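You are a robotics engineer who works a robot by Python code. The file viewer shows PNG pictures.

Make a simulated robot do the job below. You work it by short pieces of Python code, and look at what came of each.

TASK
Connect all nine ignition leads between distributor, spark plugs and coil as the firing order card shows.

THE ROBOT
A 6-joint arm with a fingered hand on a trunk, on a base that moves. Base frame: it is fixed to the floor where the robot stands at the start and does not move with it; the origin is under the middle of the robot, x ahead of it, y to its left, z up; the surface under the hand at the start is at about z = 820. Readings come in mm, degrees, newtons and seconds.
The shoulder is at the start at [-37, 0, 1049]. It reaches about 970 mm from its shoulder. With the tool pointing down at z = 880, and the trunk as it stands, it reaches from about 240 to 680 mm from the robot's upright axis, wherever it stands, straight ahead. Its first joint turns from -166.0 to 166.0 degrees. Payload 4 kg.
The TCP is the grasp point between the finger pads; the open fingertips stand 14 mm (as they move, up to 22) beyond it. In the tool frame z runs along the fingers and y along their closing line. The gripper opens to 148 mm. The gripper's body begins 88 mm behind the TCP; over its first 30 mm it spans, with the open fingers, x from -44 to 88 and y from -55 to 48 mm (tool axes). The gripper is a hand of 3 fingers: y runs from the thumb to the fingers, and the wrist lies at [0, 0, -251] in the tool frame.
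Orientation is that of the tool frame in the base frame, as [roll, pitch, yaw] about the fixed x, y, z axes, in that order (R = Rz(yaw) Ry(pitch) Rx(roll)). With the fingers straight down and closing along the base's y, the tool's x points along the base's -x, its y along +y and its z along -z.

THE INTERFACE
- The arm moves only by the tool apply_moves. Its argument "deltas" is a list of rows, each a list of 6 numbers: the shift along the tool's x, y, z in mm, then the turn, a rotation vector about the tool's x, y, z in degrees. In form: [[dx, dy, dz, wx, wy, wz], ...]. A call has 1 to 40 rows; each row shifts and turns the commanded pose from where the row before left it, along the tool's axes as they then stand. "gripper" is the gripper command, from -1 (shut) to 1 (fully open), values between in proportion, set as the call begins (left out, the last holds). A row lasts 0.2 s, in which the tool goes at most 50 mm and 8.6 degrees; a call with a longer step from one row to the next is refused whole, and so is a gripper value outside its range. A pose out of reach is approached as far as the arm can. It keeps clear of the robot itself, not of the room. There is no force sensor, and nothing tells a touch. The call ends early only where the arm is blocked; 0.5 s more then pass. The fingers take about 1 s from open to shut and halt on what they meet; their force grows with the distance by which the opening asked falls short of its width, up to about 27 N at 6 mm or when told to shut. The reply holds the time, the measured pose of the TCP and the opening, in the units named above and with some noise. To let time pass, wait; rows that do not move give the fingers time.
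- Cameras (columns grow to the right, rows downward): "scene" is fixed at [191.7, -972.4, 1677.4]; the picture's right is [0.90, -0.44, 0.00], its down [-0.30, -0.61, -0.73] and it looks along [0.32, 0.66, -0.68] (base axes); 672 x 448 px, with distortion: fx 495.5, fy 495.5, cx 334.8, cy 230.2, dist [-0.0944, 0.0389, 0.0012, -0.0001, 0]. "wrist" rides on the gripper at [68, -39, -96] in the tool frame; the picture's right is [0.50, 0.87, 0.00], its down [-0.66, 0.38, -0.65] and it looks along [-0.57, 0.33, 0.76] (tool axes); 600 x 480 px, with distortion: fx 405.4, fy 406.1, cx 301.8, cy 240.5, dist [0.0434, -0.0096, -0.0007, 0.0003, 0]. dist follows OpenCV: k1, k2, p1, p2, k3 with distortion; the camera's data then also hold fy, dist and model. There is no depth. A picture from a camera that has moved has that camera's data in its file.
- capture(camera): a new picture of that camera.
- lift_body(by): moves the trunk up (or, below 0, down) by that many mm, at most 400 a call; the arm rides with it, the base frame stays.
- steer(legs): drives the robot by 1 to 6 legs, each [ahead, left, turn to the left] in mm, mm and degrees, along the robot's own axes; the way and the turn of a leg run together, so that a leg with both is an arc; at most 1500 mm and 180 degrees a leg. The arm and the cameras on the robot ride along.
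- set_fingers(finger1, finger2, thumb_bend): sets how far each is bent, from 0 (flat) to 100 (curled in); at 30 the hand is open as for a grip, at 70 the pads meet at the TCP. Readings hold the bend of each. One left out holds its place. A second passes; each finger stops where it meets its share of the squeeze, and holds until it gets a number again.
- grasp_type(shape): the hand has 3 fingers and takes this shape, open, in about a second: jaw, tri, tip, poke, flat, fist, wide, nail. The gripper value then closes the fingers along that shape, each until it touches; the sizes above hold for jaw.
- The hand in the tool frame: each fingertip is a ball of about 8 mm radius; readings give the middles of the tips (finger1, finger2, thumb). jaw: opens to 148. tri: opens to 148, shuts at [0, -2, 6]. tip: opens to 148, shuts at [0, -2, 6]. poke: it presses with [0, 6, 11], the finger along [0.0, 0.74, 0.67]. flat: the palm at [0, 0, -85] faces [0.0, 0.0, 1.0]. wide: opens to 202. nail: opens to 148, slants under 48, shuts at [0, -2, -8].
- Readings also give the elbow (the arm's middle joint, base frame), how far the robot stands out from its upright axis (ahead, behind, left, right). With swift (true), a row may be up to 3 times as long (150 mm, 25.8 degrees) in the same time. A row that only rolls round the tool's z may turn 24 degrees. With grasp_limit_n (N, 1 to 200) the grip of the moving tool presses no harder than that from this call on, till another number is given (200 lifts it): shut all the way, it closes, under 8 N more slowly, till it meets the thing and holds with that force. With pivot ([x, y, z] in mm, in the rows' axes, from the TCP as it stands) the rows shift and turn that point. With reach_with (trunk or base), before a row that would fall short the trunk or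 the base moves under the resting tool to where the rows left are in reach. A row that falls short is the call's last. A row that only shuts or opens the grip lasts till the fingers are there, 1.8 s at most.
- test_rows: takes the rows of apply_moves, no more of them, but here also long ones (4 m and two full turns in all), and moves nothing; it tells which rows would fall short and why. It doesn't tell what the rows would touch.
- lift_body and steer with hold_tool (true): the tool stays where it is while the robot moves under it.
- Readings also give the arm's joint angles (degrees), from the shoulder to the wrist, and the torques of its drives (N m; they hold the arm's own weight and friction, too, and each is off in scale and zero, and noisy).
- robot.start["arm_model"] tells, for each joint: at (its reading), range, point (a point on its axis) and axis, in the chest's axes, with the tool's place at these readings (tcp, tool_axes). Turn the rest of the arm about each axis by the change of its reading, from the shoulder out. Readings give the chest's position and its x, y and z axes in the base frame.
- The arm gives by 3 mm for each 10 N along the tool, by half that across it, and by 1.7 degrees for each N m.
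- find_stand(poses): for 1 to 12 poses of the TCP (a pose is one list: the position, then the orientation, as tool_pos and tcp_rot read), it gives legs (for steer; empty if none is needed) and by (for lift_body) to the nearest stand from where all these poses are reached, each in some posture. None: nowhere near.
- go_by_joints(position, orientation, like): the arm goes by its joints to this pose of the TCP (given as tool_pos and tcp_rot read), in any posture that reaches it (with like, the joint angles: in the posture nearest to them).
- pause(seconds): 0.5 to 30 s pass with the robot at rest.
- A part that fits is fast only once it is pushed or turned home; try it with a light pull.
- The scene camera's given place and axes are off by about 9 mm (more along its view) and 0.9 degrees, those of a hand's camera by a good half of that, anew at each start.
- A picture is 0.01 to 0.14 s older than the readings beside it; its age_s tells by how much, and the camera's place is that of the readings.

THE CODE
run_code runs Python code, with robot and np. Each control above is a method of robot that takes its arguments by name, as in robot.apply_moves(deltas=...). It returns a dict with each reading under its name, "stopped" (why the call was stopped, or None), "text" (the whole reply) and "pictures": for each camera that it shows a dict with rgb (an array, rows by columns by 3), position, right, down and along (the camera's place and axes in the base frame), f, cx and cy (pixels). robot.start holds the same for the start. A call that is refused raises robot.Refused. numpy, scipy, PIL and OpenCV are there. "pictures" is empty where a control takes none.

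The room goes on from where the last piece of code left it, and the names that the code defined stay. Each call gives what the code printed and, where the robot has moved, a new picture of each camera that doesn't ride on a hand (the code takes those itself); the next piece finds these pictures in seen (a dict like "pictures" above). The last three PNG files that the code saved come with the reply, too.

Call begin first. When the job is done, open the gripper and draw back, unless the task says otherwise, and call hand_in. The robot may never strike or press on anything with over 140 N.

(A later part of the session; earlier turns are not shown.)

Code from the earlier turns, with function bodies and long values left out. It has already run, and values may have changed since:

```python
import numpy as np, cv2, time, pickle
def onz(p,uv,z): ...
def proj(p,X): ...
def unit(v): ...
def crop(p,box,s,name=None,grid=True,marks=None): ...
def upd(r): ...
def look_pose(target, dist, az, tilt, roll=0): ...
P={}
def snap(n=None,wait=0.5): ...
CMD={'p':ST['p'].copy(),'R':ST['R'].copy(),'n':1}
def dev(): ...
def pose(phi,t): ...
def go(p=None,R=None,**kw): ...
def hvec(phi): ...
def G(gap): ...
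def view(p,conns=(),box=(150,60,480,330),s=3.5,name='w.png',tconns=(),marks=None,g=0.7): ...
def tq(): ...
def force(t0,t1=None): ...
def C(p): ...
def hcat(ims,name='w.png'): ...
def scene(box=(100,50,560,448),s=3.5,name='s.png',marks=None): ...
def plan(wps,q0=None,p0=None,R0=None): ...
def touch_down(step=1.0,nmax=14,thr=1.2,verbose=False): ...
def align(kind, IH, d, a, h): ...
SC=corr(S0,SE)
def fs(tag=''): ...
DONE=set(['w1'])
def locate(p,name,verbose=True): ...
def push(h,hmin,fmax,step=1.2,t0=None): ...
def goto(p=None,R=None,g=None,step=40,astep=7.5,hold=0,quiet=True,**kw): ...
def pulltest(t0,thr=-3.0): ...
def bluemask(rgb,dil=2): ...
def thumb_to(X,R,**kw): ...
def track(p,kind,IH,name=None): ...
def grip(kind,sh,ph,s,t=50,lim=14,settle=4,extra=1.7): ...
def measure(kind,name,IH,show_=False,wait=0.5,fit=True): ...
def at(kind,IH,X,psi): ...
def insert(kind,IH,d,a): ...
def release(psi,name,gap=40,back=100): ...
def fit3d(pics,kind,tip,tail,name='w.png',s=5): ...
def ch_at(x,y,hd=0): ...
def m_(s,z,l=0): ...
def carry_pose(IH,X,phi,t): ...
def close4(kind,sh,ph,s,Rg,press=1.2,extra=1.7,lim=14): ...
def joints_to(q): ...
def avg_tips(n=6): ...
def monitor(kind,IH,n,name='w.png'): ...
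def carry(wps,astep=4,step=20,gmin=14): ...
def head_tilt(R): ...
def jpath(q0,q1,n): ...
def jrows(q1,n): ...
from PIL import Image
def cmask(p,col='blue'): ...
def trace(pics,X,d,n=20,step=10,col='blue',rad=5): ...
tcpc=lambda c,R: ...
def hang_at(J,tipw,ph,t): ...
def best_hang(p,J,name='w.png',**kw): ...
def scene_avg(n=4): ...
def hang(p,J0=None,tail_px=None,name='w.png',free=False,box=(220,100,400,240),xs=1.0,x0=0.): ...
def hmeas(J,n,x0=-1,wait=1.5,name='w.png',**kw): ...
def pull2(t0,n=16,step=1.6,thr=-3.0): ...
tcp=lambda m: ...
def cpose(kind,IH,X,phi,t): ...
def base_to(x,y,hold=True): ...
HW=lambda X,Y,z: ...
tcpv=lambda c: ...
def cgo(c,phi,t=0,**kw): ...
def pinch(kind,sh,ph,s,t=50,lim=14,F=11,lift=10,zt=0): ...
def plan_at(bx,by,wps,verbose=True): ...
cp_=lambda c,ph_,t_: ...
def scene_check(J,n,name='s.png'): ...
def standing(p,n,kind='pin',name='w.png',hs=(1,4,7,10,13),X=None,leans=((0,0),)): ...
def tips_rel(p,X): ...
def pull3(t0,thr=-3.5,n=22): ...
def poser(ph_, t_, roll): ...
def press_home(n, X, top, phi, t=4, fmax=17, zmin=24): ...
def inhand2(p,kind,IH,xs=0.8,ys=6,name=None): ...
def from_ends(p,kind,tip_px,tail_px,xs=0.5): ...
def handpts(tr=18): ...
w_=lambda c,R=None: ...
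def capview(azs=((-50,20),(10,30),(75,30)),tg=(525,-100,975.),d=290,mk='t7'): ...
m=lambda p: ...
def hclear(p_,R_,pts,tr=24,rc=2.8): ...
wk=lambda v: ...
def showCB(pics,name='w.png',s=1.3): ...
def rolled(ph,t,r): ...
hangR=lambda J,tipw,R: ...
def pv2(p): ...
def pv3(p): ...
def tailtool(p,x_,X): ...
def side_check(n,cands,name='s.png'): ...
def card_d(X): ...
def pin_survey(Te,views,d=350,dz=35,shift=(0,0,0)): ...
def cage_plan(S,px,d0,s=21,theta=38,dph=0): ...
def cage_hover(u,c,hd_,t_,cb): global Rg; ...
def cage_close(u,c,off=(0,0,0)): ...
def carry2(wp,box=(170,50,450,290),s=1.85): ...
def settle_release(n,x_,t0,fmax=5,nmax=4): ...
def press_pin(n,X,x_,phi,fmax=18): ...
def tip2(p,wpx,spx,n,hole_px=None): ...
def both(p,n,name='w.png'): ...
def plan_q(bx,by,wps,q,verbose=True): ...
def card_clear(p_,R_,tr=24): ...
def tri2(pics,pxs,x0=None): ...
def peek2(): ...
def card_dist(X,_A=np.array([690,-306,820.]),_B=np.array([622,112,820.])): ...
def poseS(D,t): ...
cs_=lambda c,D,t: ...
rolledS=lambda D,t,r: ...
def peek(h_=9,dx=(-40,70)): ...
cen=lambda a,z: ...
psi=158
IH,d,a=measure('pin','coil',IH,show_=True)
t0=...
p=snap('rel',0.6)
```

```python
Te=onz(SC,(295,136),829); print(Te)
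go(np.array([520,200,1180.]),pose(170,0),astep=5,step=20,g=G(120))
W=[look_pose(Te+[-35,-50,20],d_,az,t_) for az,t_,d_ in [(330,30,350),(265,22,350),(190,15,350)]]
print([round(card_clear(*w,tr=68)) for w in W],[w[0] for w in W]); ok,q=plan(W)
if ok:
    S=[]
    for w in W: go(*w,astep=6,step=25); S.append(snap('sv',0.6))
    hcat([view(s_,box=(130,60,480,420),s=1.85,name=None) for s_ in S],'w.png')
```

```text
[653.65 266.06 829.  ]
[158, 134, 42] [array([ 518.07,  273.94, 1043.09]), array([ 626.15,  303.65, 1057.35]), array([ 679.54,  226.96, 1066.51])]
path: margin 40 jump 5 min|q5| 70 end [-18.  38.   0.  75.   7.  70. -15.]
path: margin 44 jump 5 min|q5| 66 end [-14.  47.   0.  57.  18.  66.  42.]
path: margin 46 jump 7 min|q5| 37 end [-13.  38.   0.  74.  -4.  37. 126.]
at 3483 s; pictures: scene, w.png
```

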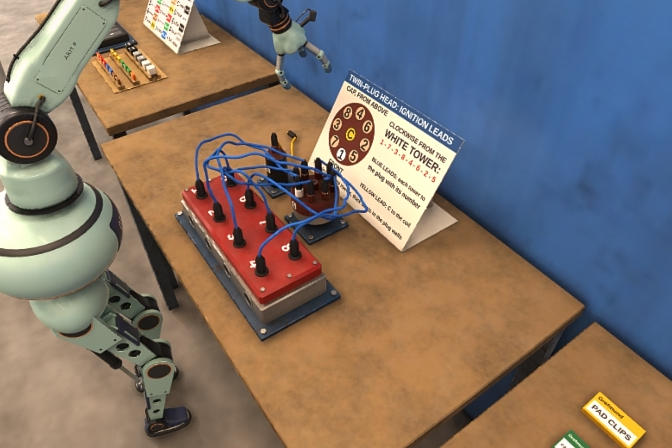

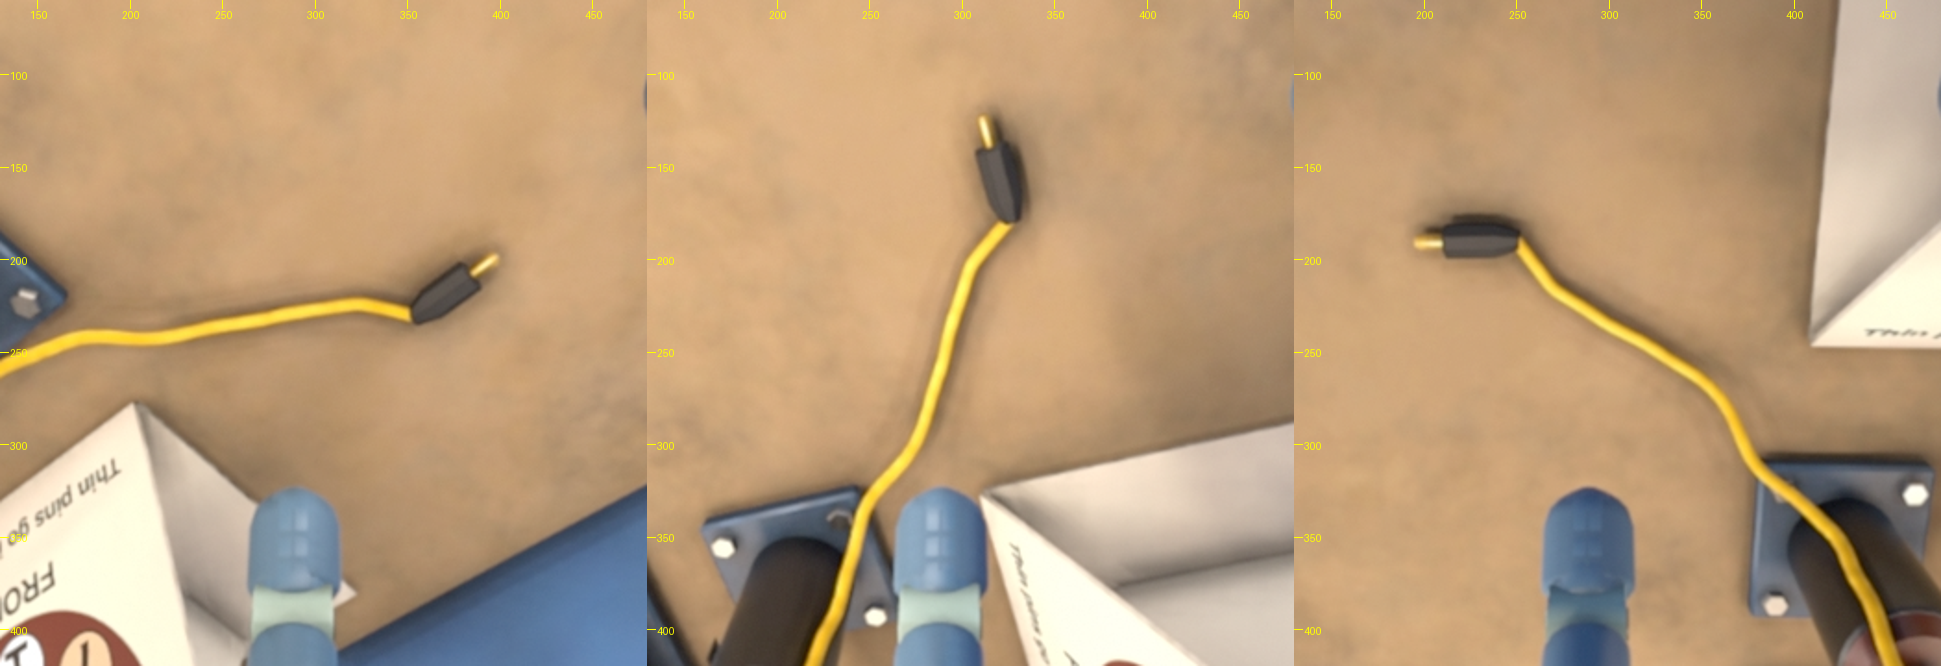

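```python
TB,e_=tri2(S,[(353,230),(326,179),(251,190)]); KB,e2_=tri2(S,[(323,224),(304,203),(269,215)]); print(TB,e_,KB,e2_,np.linalg.norm(TB-KB),unit(TB-KB))
cby=trace(S,KB,(-0.4,-0.85,0.2),n=28,col='yellow'); print(np.round(cby))
hcat([view(s_,box=(130,100,480,460),s=1.85,name=None,marks=[tuple(proj(C(s_),x)) for x in list(cby)+[TB]]) for s_ in S],'w.png')
```

```text
[648.79 258.32 829.39] 0.6 [628.93 238.79 830.45] 0.8 27.873478795422585 [ 0.71  0.7  -0.04]
[[629. 239. 830.]
 [625. 230. 833.]
 [621. 221. 833.]
 [617. 211. 834.]
 [613. 202. 834.]
 [610. 192. 834.]
 [607. 183. 835.]
 [603. 174. 835.]
 [600. 164. 836.]
 [596. 155. 838.]
 [590. 147. 841.]
 [582. 142. 849.]
 [575. 136. 853.]
 [569. 130. 858.]
 [564. 123. 863.]
 [561. 115. 869.]
 [558. 107. 874.]
 [555. 101. 882.]
 [553.  95. 891.]
 [549.  95. 902.]
 [547.  94. 912.]
 [545.  92. 922.]
 [543.  91. 931.]
 [538.  90. 940.]
 [535.  88. 950.]
 [531.  87. 959.]
 [528.  84. 968.]]
at 3483 s; pictures: w.png
```

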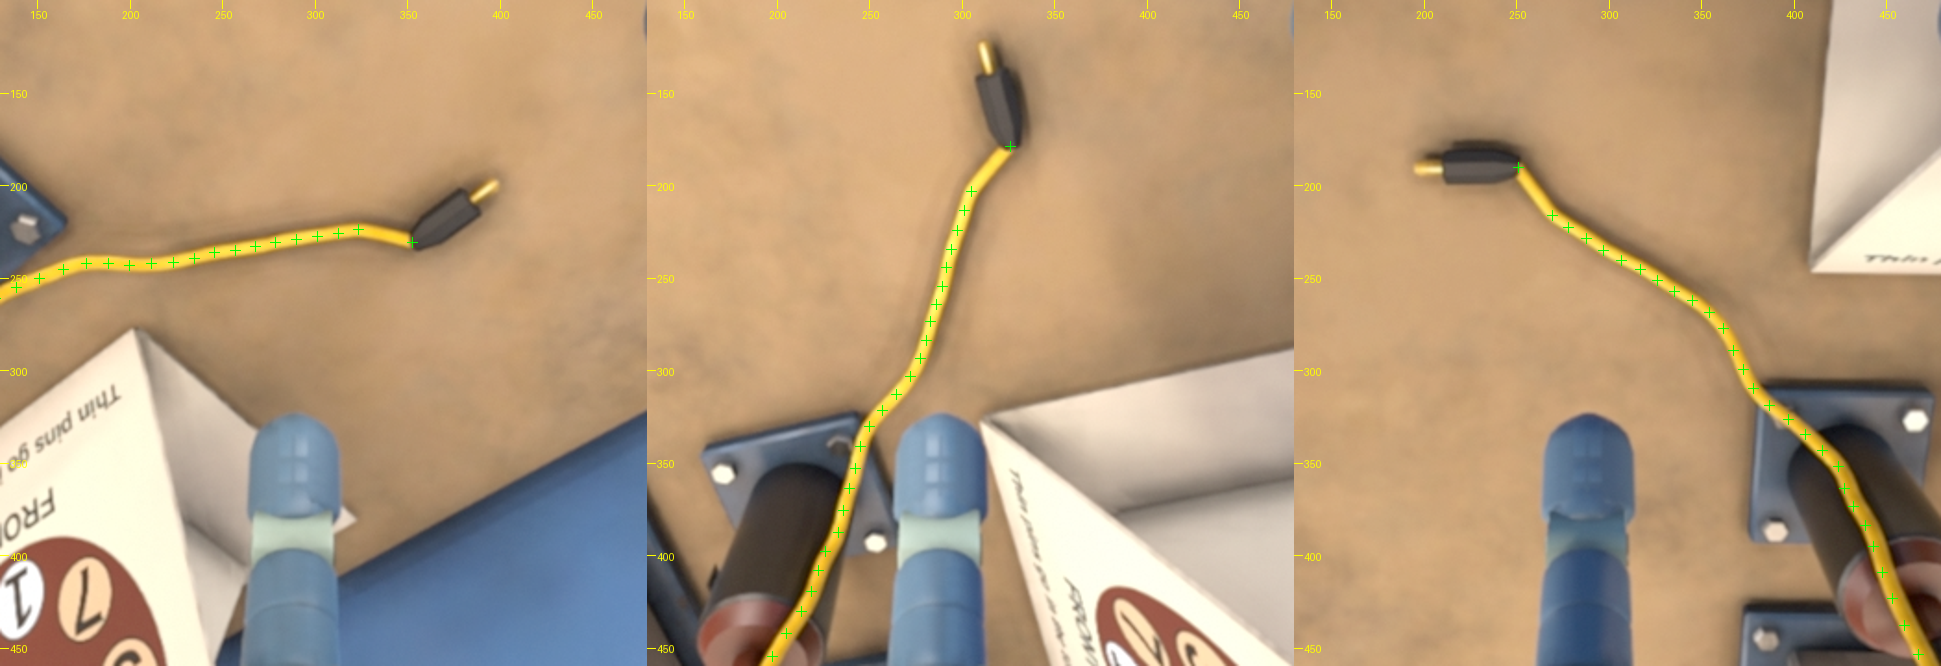

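```python
go(*cs_((600,230,1040),65,15),astep=6,step=20,g=G(22))
for f in [(52,64,64),(45,68,68),(57,68.3,68.3),(68,68,68)]:
    r=upd(robot.set_fingers(finger1=f[0],finger2=f[1],thumb_bend=f[2])); 
    T_=np.mean([np.array(upd(robot.pause(seconds=0.5))['fingertips']) for k in range(3)],axis=0); print(f,T_.round(1).tolist(),'f2-thumb %.1f'%np.linalg.norm(T_[1]-T_[2]))
p=snap('a',0.5); view(p,box=(150,60,450,360),s=2.5,name='w.png')
```

```text
(52, 64, 64) [[36.0, 21.1, 5.3], [-16.1, 9.1, 5.8], [0.1, -18.2, 6.4]] f2-thumb 31.8
(45, 68, 68) [[47.0, 27.1, 5.6], [-10.2, 6.4, 6.3], [-0.3, -11.9, 6.3]] f2-thumb 20.8
(57, 68.3, 68.3) [[30.5, 17.0, 6.6], [-10.2, 6.4, 6.3], [-0.3, -11.9, 6.3]] f2-thumb 20.8
(68, 68, 68) [[10.3, 6.4, 5.9], [-10.2, 6.4, 6.3], [-0.3, -11.9, 6.3]] f2-thumb 20.8
at 3498 s; pictures: scene, w.png
```

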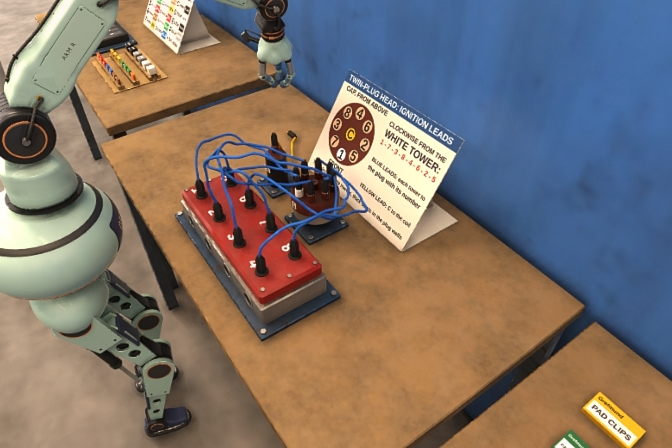

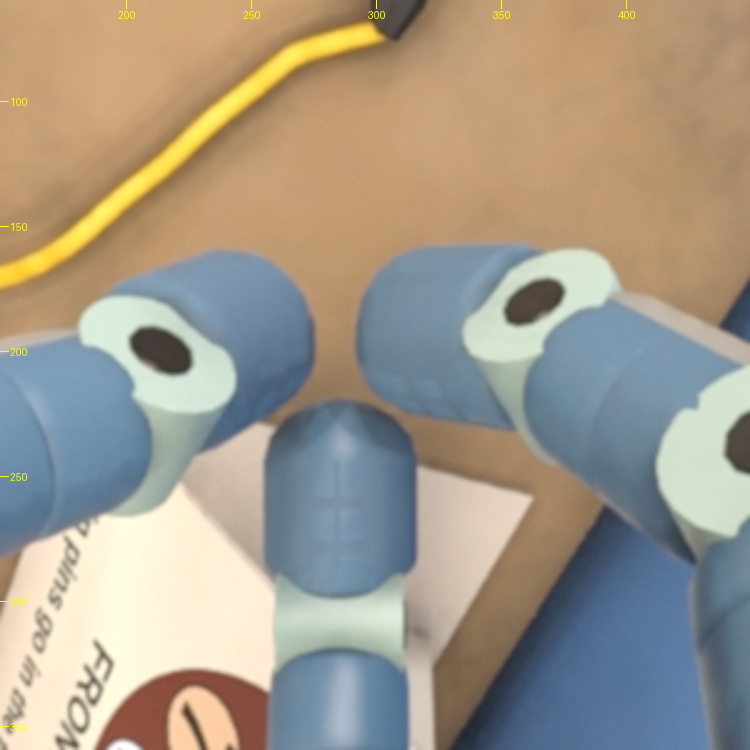

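```python
upd(robot.set_fingers(finger1=50,finger2=63.5,thumb_bend=63.5))
D=66;t=22; c=np.array([601.5,168,832.]); coilpts=[P['coil']+[0,0,z] for z in (-10,0,15,33)]+[P['coil']+hvec(a_)*26+[0,0,z] for a_ in (0,45,90) for z in (-35,-60,-90)]
wp=[cs_(c+[5,15,110],D,t),cs_(c+[0,0,22],D,t),cs_(c,D,t)]
print([round(card_clear(*w,tr=20)) for w in wp],[round(hclear(*w,coilpts,20,rc=8)) for w in wp],[round(hclear(*w,cby[12:],20)) for w in wp])
ok,q=plan(wp)
if ok:
    go(*wp[0],step=15,astep=4); go(*wp[1],step=8); pA=snap('a',0.6); fs()
    view(pA,box=(100,20,500,420),s=2.2,name='w.png',marks=[tuple(proj(C(pA),x)) for x in cby[:14]]); s=scene((230,90,340,200),7,'s.png')
```

```text
[55, 15, 4] [62, 17, 11] [63, 11, 4]
path: margin 63 jump 6 min|q5| 41 end [ -3.  44.   0.  84.  30.  41. -25.]
path: margin 63 jump 3 min|q5| 35 end [ -1.  53.   0.  84.  36.  35. -35.]
path: margin 63 jump 1 min|q5| 33 end [ -1.  55.   0.  83.  38.  33. -36.]
 43.0 [50.0, 63.0, 63.0] [[38.9, 21.4, 6.0], [-17.8, 9.7, 6.9], [-0.3, -20.5, 5.8]]
at 3504 s; pictures: scene, w.png, s.png
```

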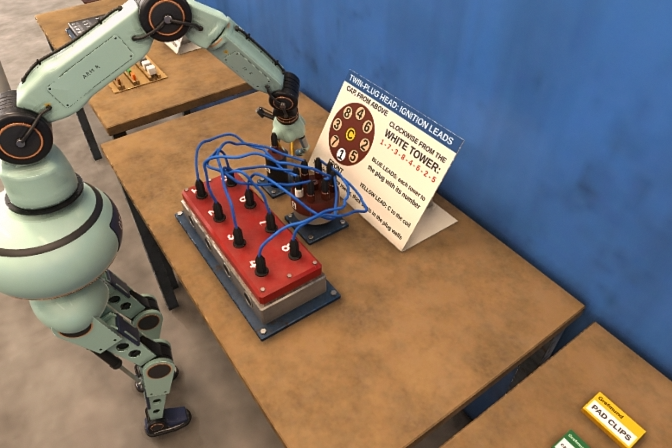

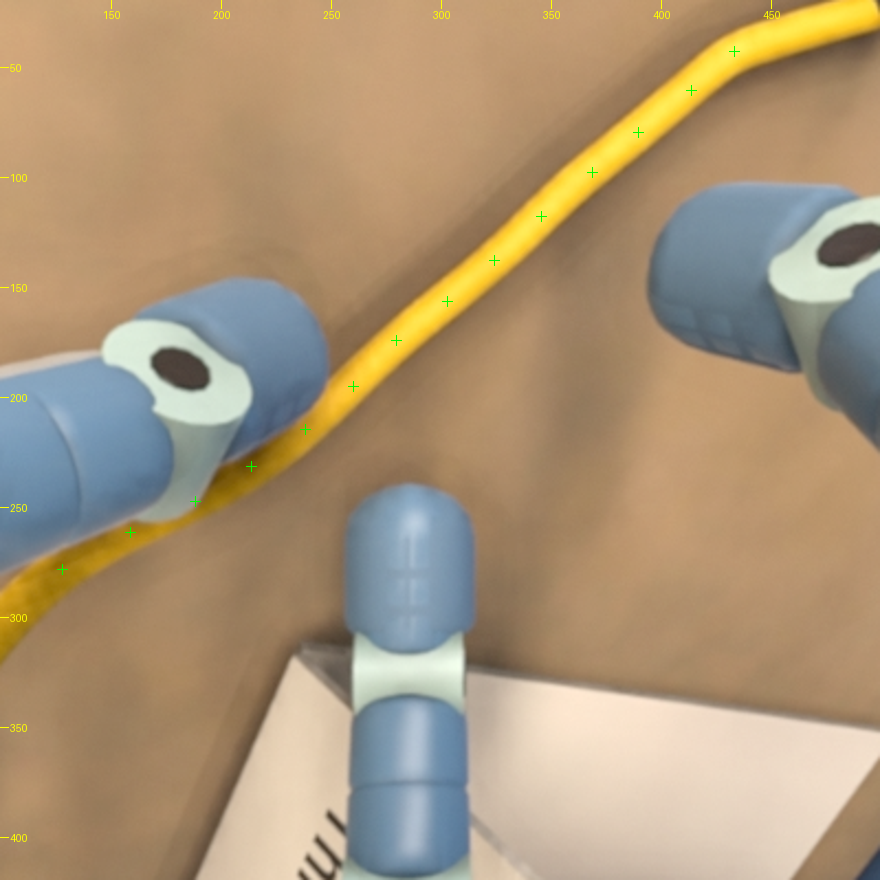

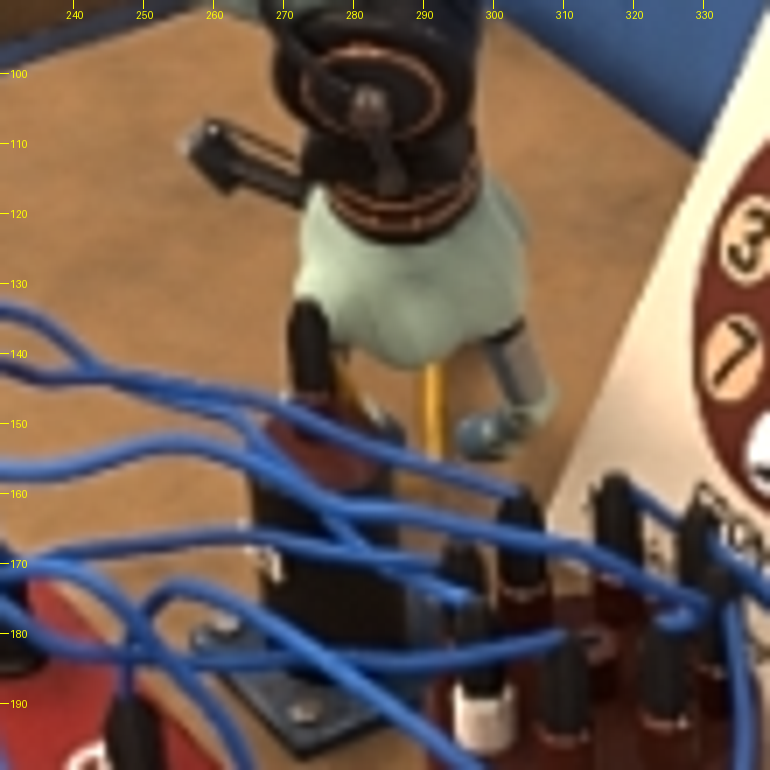

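```python
D=53;t=20; c=np.array([603.5,174,832.]); Rg=poseS(D,t)
w=cs_(c,D,t); print(round(card_clear(*w,tr=20)),round(hclear(*w,coilpts,20,rc=8)),round(hclear(*w,cby[8:],20)))
go(*cs_(c+[0,0,20],D,t),step=4,astep=2); goto(*cs_(c+[0,0,6],D,t),step=3)
F,t0=touch_down(step=0.8,thr=1.8); print('contact at',(CMD['p']+Rg@np.array([0,0,6.])).round(1),F,dev()[0])
pA=snap('a',0.5)
upd(robot.set_fingers(finger2=66.3,thumb_bend=66.3)); goto(CMD['p']+[0,0,-1.0]); pB=snap('a',0.5); fs()
upd(robot.set_fingers(finger2=68.8,thumb_bend=68.8)); pC=snap('a',0.5); fs(); print(force(t0))
hcat([view(x,box=(170,110,380,330),s=3,name=None) for x in (pA,pB,pC)],'w.png')
```

```text
14 18 3
contact at [603.5 174.  832.6] [-0.63  0.23  2.65] [-0.17 -0.16  0.36]
 38.9 [50.0, 66.0, 65.0] [[38.9, 21.4, 6.0], [-12.5, 7.2, 5.5], [-0.3, -15.7, 5.2]]
 35.4 [50.0, 67.0, 69.0] [[38.9, 21.4, 6.0], [-9.7, 6.8, 7.7], [0.4, -10.0, 7.1]]
[0.57 0.9  0.62]
at 3515 s; pictures: scene, w.png
```

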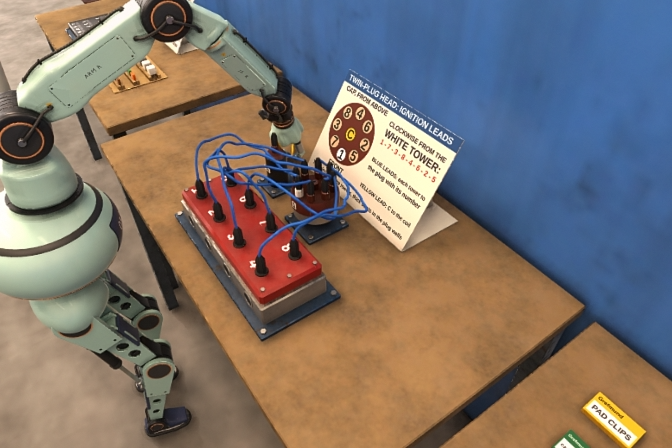

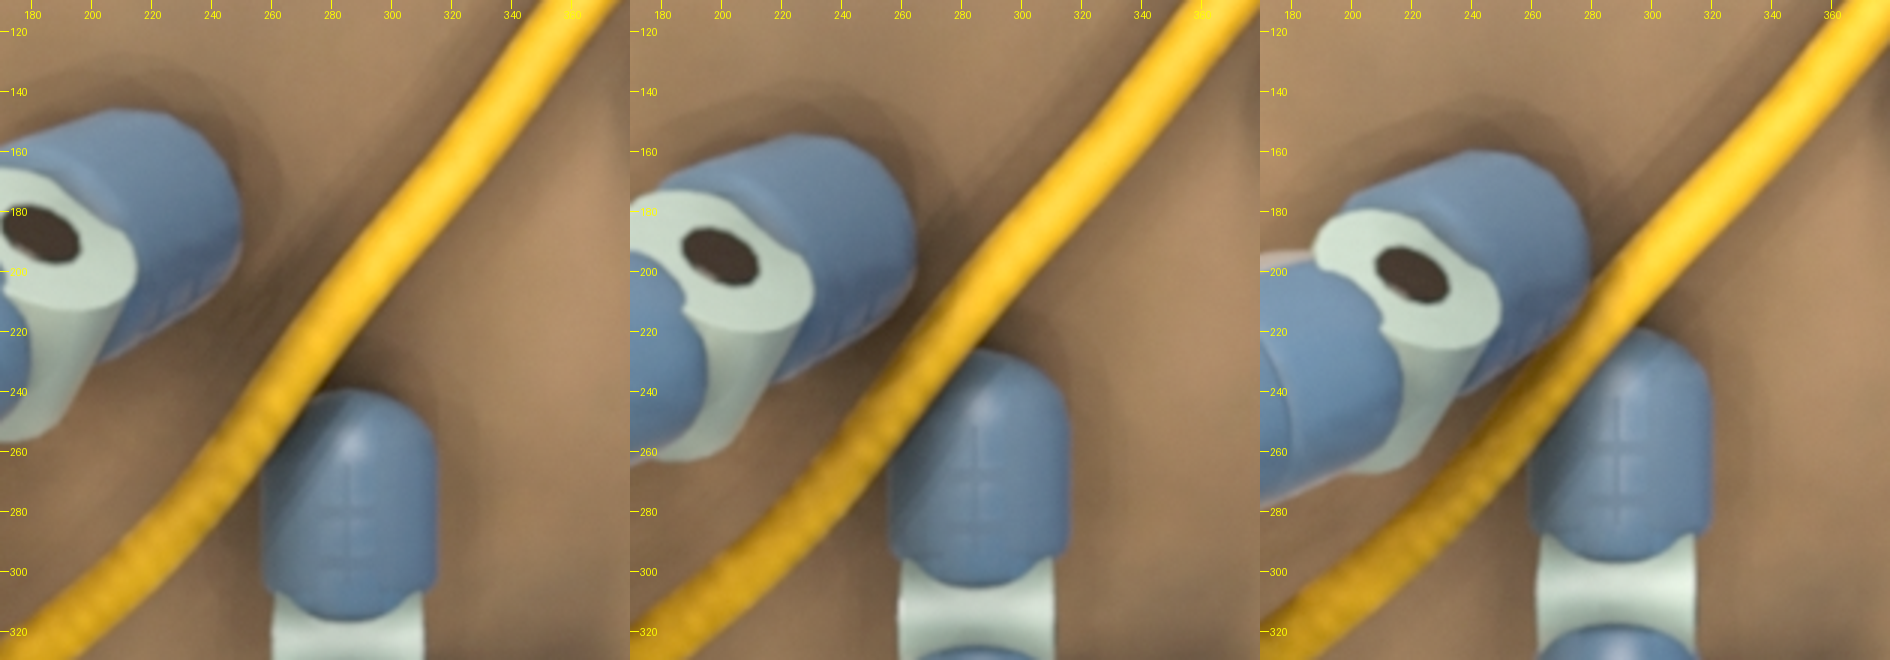

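```python
ims=[]
def wp_(): 
    p=snap('a',0.5); fs(); ims.append(view(p,box=(170,10,500,340),s=1.9,name=None)); return p
goto(*cs_(c+[1,4,14],D,t),step=3); wp_()
goto(*cs_((612,197,850),60,26),step=3,astep=1.5); wp_()
goto(*cs_((620,218,850),60,32),step=3,astep=1.5); p=wp_()
hcat(ims,'w.png'); s=scene((240,90,350,200),7,'s.png')
```

```text
36.9 [50.0, 68.0, 68.0] [[38.9, 21.4, 6.0], [-10.8, 5.3, 5.9], [-0.5, -12.1, 6.3]]
 36.9 [50.0, 68.0, 68.0] [[38.9, 21.4, 6.0], [-10.8, 5.3, 5.9], [-0.5, -12.1, 6.3]]
 36.5 [50.0, 68.0, 68.0] [[38.9, 21.4, 6.0], [-10.8, 5.3, 5.9], [-0.5, -12.1, 6.3]]
at 3521 s; pictures: scene, w.png, s.png
```

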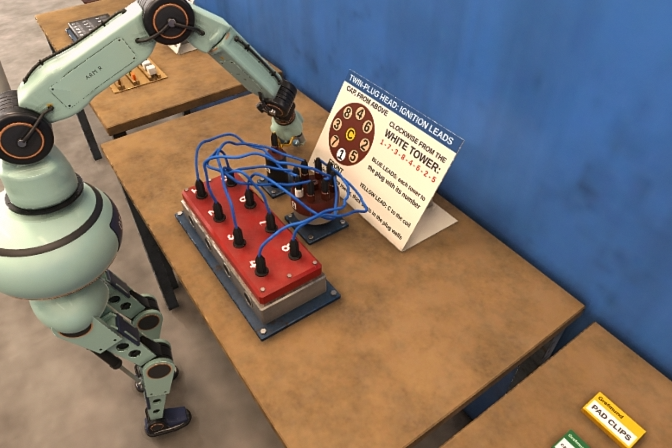

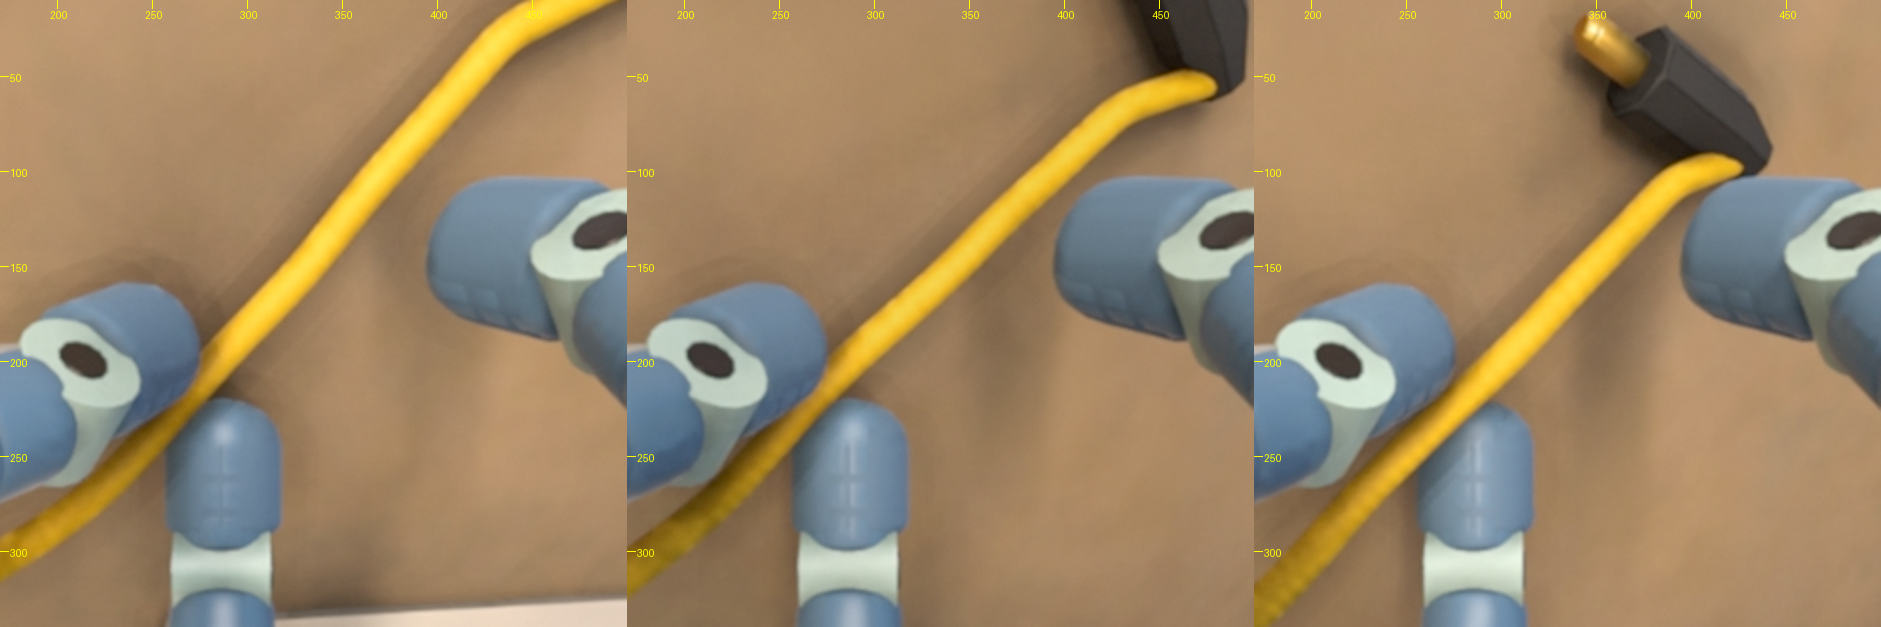

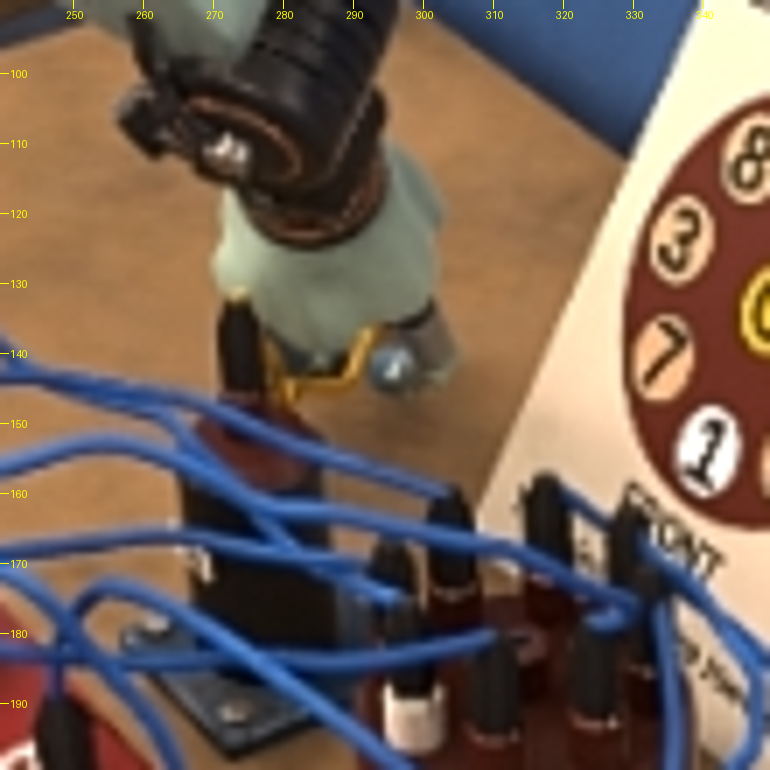

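```python
ims=[]; t0=tq()
goto(*cs_((630,236,850),60,32),step=3); wp_(); print(force(t0).round(1))
goto(*cs_((639,252,850),60,32),step=3); wp_(); print(force(t0).round(1))
goto(*cs_((646,265,850),60,32),step=3); p=wp_(); print(force(t0).round(1))
hcat(ims,'w.png'); s=scene((240,90,350,200),7,'s.png')
```

```text
36.5 [50.0, 68.0, 68.0] [[38.9, 21.4, 6.0], [-10.8, 5.3, 5.9], [-0.5, -12.1, 6.3]]
[-0.3  0.2 -0.5]
 36.5 [50.0, 68.0, 68.0] [[38.9, 21.4, 6.0], [-10.8, 5.3, 5.9], [-0.5, -12.1, 6.3]]
[-0.3  0.1 -0.7]
 36.5 [50.0, 68.0, 68.0] [[38.9, 21.4, 6.0], [-10.8, 5.3, 5.9], [-0.5, -12.1, 6.3]]
[-0.1  0.5 -1.2]
at 3528 s; pictures: scene, w.png, s.png
```

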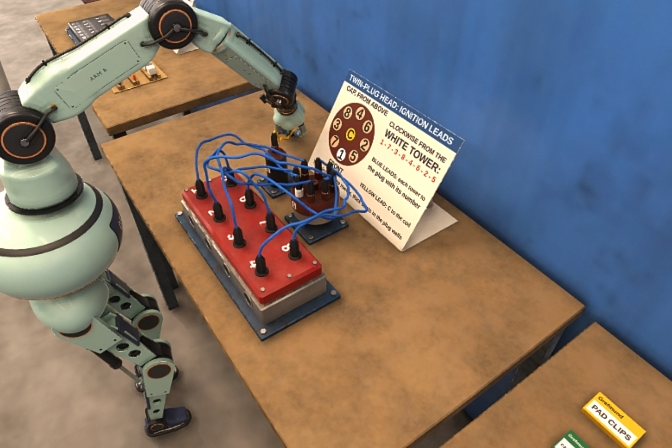

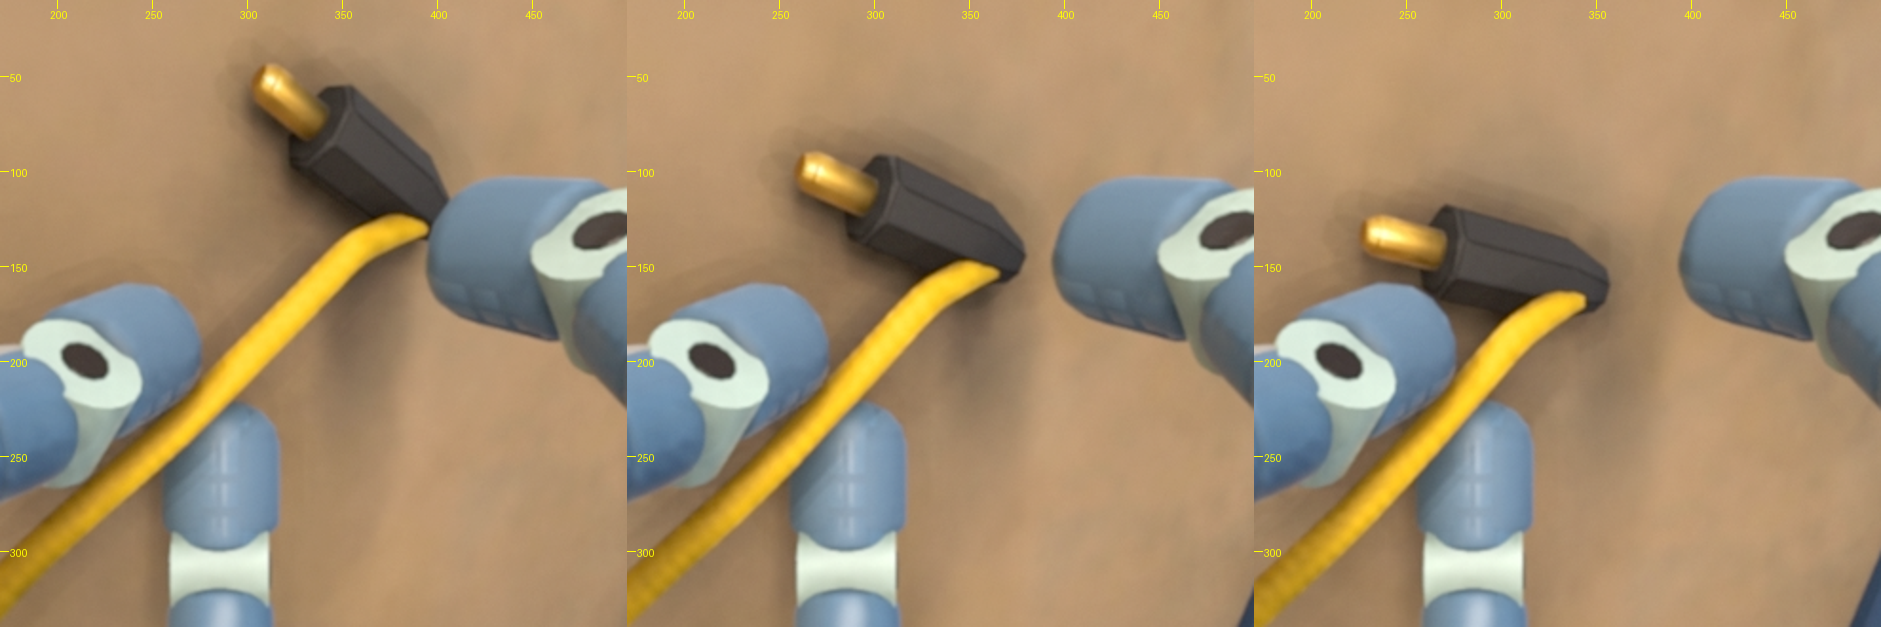

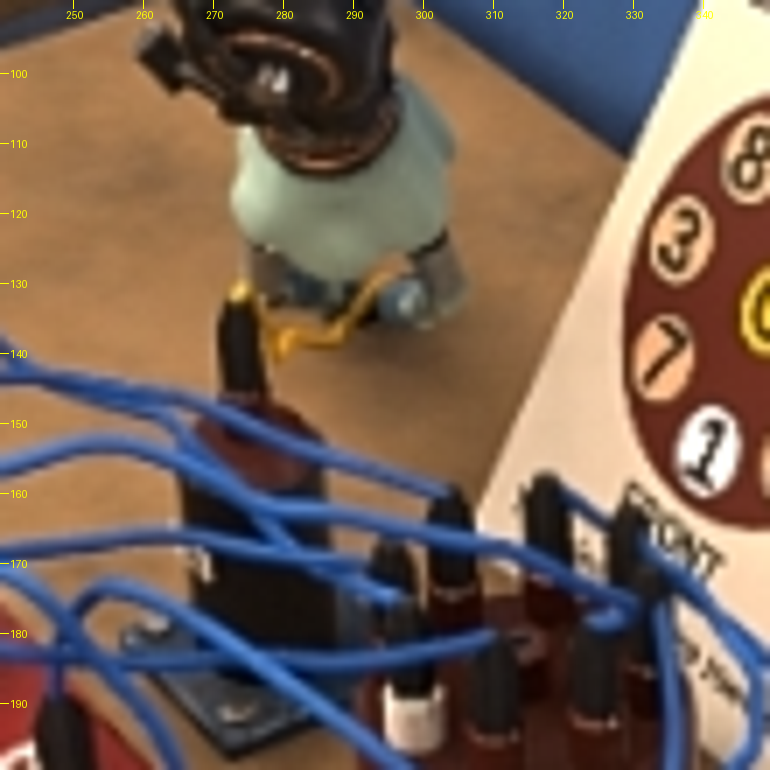

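```python
import inspect
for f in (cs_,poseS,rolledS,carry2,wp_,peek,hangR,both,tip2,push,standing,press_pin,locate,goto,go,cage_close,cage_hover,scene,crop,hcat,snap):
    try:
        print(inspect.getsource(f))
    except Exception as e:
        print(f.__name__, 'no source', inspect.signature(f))
print(CMD)
p=snap('now')
scene((380,60,672,260),3,'s.png')
```

```text
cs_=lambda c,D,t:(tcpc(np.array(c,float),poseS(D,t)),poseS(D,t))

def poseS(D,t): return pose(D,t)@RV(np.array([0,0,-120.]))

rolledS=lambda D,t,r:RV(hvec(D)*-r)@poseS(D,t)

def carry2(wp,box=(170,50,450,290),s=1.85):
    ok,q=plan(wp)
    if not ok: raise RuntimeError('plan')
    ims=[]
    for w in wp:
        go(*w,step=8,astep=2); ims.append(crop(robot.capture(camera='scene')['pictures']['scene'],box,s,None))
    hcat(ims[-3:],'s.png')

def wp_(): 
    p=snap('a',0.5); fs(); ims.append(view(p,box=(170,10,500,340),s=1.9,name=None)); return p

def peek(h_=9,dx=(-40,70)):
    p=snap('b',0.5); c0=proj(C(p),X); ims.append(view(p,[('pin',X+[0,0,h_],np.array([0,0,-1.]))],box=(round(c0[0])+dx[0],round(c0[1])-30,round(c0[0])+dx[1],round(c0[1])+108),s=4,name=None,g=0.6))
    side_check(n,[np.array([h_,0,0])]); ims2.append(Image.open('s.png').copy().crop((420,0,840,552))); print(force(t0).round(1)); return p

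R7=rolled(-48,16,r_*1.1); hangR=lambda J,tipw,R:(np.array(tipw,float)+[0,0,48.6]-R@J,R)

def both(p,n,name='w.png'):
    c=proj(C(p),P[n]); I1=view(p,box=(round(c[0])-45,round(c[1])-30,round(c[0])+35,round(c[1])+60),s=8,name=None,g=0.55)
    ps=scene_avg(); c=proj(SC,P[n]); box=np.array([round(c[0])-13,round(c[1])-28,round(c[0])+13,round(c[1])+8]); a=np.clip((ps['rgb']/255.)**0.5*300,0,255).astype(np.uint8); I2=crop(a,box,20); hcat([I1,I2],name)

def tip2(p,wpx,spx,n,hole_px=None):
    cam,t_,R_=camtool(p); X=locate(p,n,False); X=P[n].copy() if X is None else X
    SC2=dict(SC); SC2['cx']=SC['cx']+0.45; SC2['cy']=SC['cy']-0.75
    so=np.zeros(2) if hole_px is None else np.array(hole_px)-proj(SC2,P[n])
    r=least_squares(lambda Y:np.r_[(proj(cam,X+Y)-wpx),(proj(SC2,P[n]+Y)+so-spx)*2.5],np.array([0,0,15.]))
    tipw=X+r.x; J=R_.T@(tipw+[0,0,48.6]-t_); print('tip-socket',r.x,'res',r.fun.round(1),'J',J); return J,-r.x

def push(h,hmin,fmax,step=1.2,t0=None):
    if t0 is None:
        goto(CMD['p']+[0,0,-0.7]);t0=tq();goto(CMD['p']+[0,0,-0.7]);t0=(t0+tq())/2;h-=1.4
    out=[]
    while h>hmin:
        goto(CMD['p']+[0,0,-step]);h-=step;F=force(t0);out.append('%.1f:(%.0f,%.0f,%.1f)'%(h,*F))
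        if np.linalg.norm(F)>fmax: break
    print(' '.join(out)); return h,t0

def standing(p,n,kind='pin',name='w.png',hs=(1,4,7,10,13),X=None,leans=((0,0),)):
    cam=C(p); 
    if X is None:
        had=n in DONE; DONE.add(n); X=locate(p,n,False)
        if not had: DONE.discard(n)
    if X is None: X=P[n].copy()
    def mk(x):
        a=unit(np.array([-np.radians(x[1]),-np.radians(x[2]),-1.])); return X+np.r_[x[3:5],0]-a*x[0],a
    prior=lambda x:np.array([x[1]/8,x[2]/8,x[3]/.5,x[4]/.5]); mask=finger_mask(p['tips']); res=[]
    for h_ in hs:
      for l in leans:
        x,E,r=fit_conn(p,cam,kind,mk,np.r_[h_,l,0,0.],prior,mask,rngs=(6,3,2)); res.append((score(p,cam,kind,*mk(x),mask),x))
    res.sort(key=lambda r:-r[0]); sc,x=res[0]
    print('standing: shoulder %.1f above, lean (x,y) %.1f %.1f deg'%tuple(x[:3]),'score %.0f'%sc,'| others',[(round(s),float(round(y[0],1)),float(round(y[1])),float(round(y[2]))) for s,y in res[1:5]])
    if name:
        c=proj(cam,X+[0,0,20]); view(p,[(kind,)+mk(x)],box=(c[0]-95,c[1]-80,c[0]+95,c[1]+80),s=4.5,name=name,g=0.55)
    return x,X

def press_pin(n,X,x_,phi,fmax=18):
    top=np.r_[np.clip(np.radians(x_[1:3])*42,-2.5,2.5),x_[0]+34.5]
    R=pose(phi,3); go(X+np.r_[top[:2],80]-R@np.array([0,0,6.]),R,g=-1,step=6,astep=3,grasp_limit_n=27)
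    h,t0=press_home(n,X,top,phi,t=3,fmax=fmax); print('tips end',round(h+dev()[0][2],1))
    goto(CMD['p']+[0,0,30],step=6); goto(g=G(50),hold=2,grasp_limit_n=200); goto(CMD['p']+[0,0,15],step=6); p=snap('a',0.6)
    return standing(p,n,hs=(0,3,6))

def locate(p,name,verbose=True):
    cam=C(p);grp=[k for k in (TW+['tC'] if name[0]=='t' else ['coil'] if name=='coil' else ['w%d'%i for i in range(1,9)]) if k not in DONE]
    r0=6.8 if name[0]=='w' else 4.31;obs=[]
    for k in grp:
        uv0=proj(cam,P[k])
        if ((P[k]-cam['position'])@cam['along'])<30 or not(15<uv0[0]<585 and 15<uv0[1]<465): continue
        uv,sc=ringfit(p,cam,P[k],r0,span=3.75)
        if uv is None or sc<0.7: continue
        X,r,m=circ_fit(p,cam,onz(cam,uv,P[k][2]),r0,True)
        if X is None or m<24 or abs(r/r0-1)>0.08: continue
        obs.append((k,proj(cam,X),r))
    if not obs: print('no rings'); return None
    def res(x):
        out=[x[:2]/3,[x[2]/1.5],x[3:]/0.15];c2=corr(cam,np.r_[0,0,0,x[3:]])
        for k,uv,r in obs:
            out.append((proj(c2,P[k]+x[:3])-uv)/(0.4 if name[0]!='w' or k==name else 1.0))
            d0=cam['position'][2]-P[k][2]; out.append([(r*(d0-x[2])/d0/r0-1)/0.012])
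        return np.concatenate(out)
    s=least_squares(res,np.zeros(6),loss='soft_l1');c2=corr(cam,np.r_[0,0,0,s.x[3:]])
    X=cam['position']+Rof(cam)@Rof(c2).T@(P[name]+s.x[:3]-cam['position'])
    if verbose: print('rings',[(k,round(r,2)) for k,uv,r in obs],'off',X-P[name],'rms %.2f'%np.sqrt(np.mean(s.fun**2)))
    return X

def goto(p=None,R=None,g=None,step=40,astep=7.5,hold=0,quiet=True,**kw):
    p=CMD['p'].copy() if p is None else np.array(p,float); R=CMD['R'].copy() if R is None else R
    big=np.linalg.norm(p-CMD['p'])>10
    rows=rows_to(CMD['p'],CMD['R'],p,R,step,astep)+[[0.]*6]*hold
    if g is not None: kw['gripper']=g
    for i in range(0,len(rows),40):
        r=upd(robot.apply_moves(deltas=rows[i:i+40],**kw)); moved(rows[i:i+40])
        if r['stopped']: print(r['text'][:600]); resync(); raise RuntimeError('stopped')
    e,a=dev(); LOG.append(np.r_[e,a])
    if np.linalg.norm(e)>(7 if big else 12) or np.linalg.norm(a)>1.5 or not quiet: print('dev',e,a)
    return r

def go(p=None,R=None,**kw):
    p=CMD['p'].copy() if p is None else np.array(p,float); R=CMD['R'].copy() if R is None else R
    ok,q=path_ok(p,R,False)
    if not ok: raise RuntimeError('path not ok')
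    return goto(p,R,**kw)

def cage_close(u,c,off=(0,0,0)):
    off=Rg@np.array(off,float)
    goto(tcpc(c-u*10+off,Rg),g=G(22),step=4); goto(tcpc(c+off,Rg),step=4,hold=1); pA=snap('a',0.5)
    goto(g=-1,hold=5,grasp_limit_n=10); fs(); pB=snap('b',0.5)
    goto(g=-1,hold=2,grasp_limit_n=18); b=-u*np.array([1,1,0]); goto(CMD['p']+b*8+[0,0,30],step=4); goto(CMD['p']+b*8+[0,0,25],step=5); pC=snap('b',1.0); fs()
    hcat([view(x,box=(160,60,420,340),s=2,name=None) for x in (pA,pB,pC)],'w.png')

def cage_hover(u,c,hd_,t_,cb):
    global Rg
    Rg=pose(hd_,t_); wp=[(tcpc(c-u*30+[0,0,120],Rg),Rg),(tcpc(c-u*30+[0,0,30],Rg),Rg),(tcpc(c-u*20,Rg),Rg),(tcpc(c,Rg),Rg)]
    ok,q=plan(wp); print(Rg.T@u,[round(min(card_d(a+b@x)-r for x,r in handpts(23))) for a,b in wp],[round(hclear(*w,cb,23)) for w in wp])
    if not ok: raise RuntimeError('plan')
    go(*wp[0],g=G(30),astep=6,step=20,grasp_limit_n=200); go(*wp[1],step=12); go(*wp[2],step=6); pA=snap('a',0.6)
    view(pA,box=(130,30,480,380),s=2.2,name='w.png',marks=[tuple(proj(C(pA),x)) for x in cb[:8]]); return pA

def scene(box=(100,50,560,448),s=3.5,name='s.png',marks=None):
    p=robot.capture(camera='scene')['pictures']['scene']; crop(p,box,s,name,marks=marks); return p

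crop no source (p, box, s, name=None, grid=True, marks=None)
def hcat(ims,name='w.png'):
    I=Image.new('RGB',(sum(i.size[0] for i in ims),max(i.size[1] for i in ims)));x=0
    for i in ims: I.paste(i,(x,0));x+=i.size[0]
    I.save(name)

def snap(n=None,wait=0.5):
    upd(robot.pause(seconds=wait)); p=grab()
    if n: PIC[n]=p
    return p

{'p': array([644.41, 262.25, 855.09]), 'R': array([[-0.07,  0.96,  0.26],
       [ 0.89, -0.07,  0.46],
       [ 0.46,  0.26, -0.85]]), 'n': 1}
at 3528 s; pictures: scene, s.png
```

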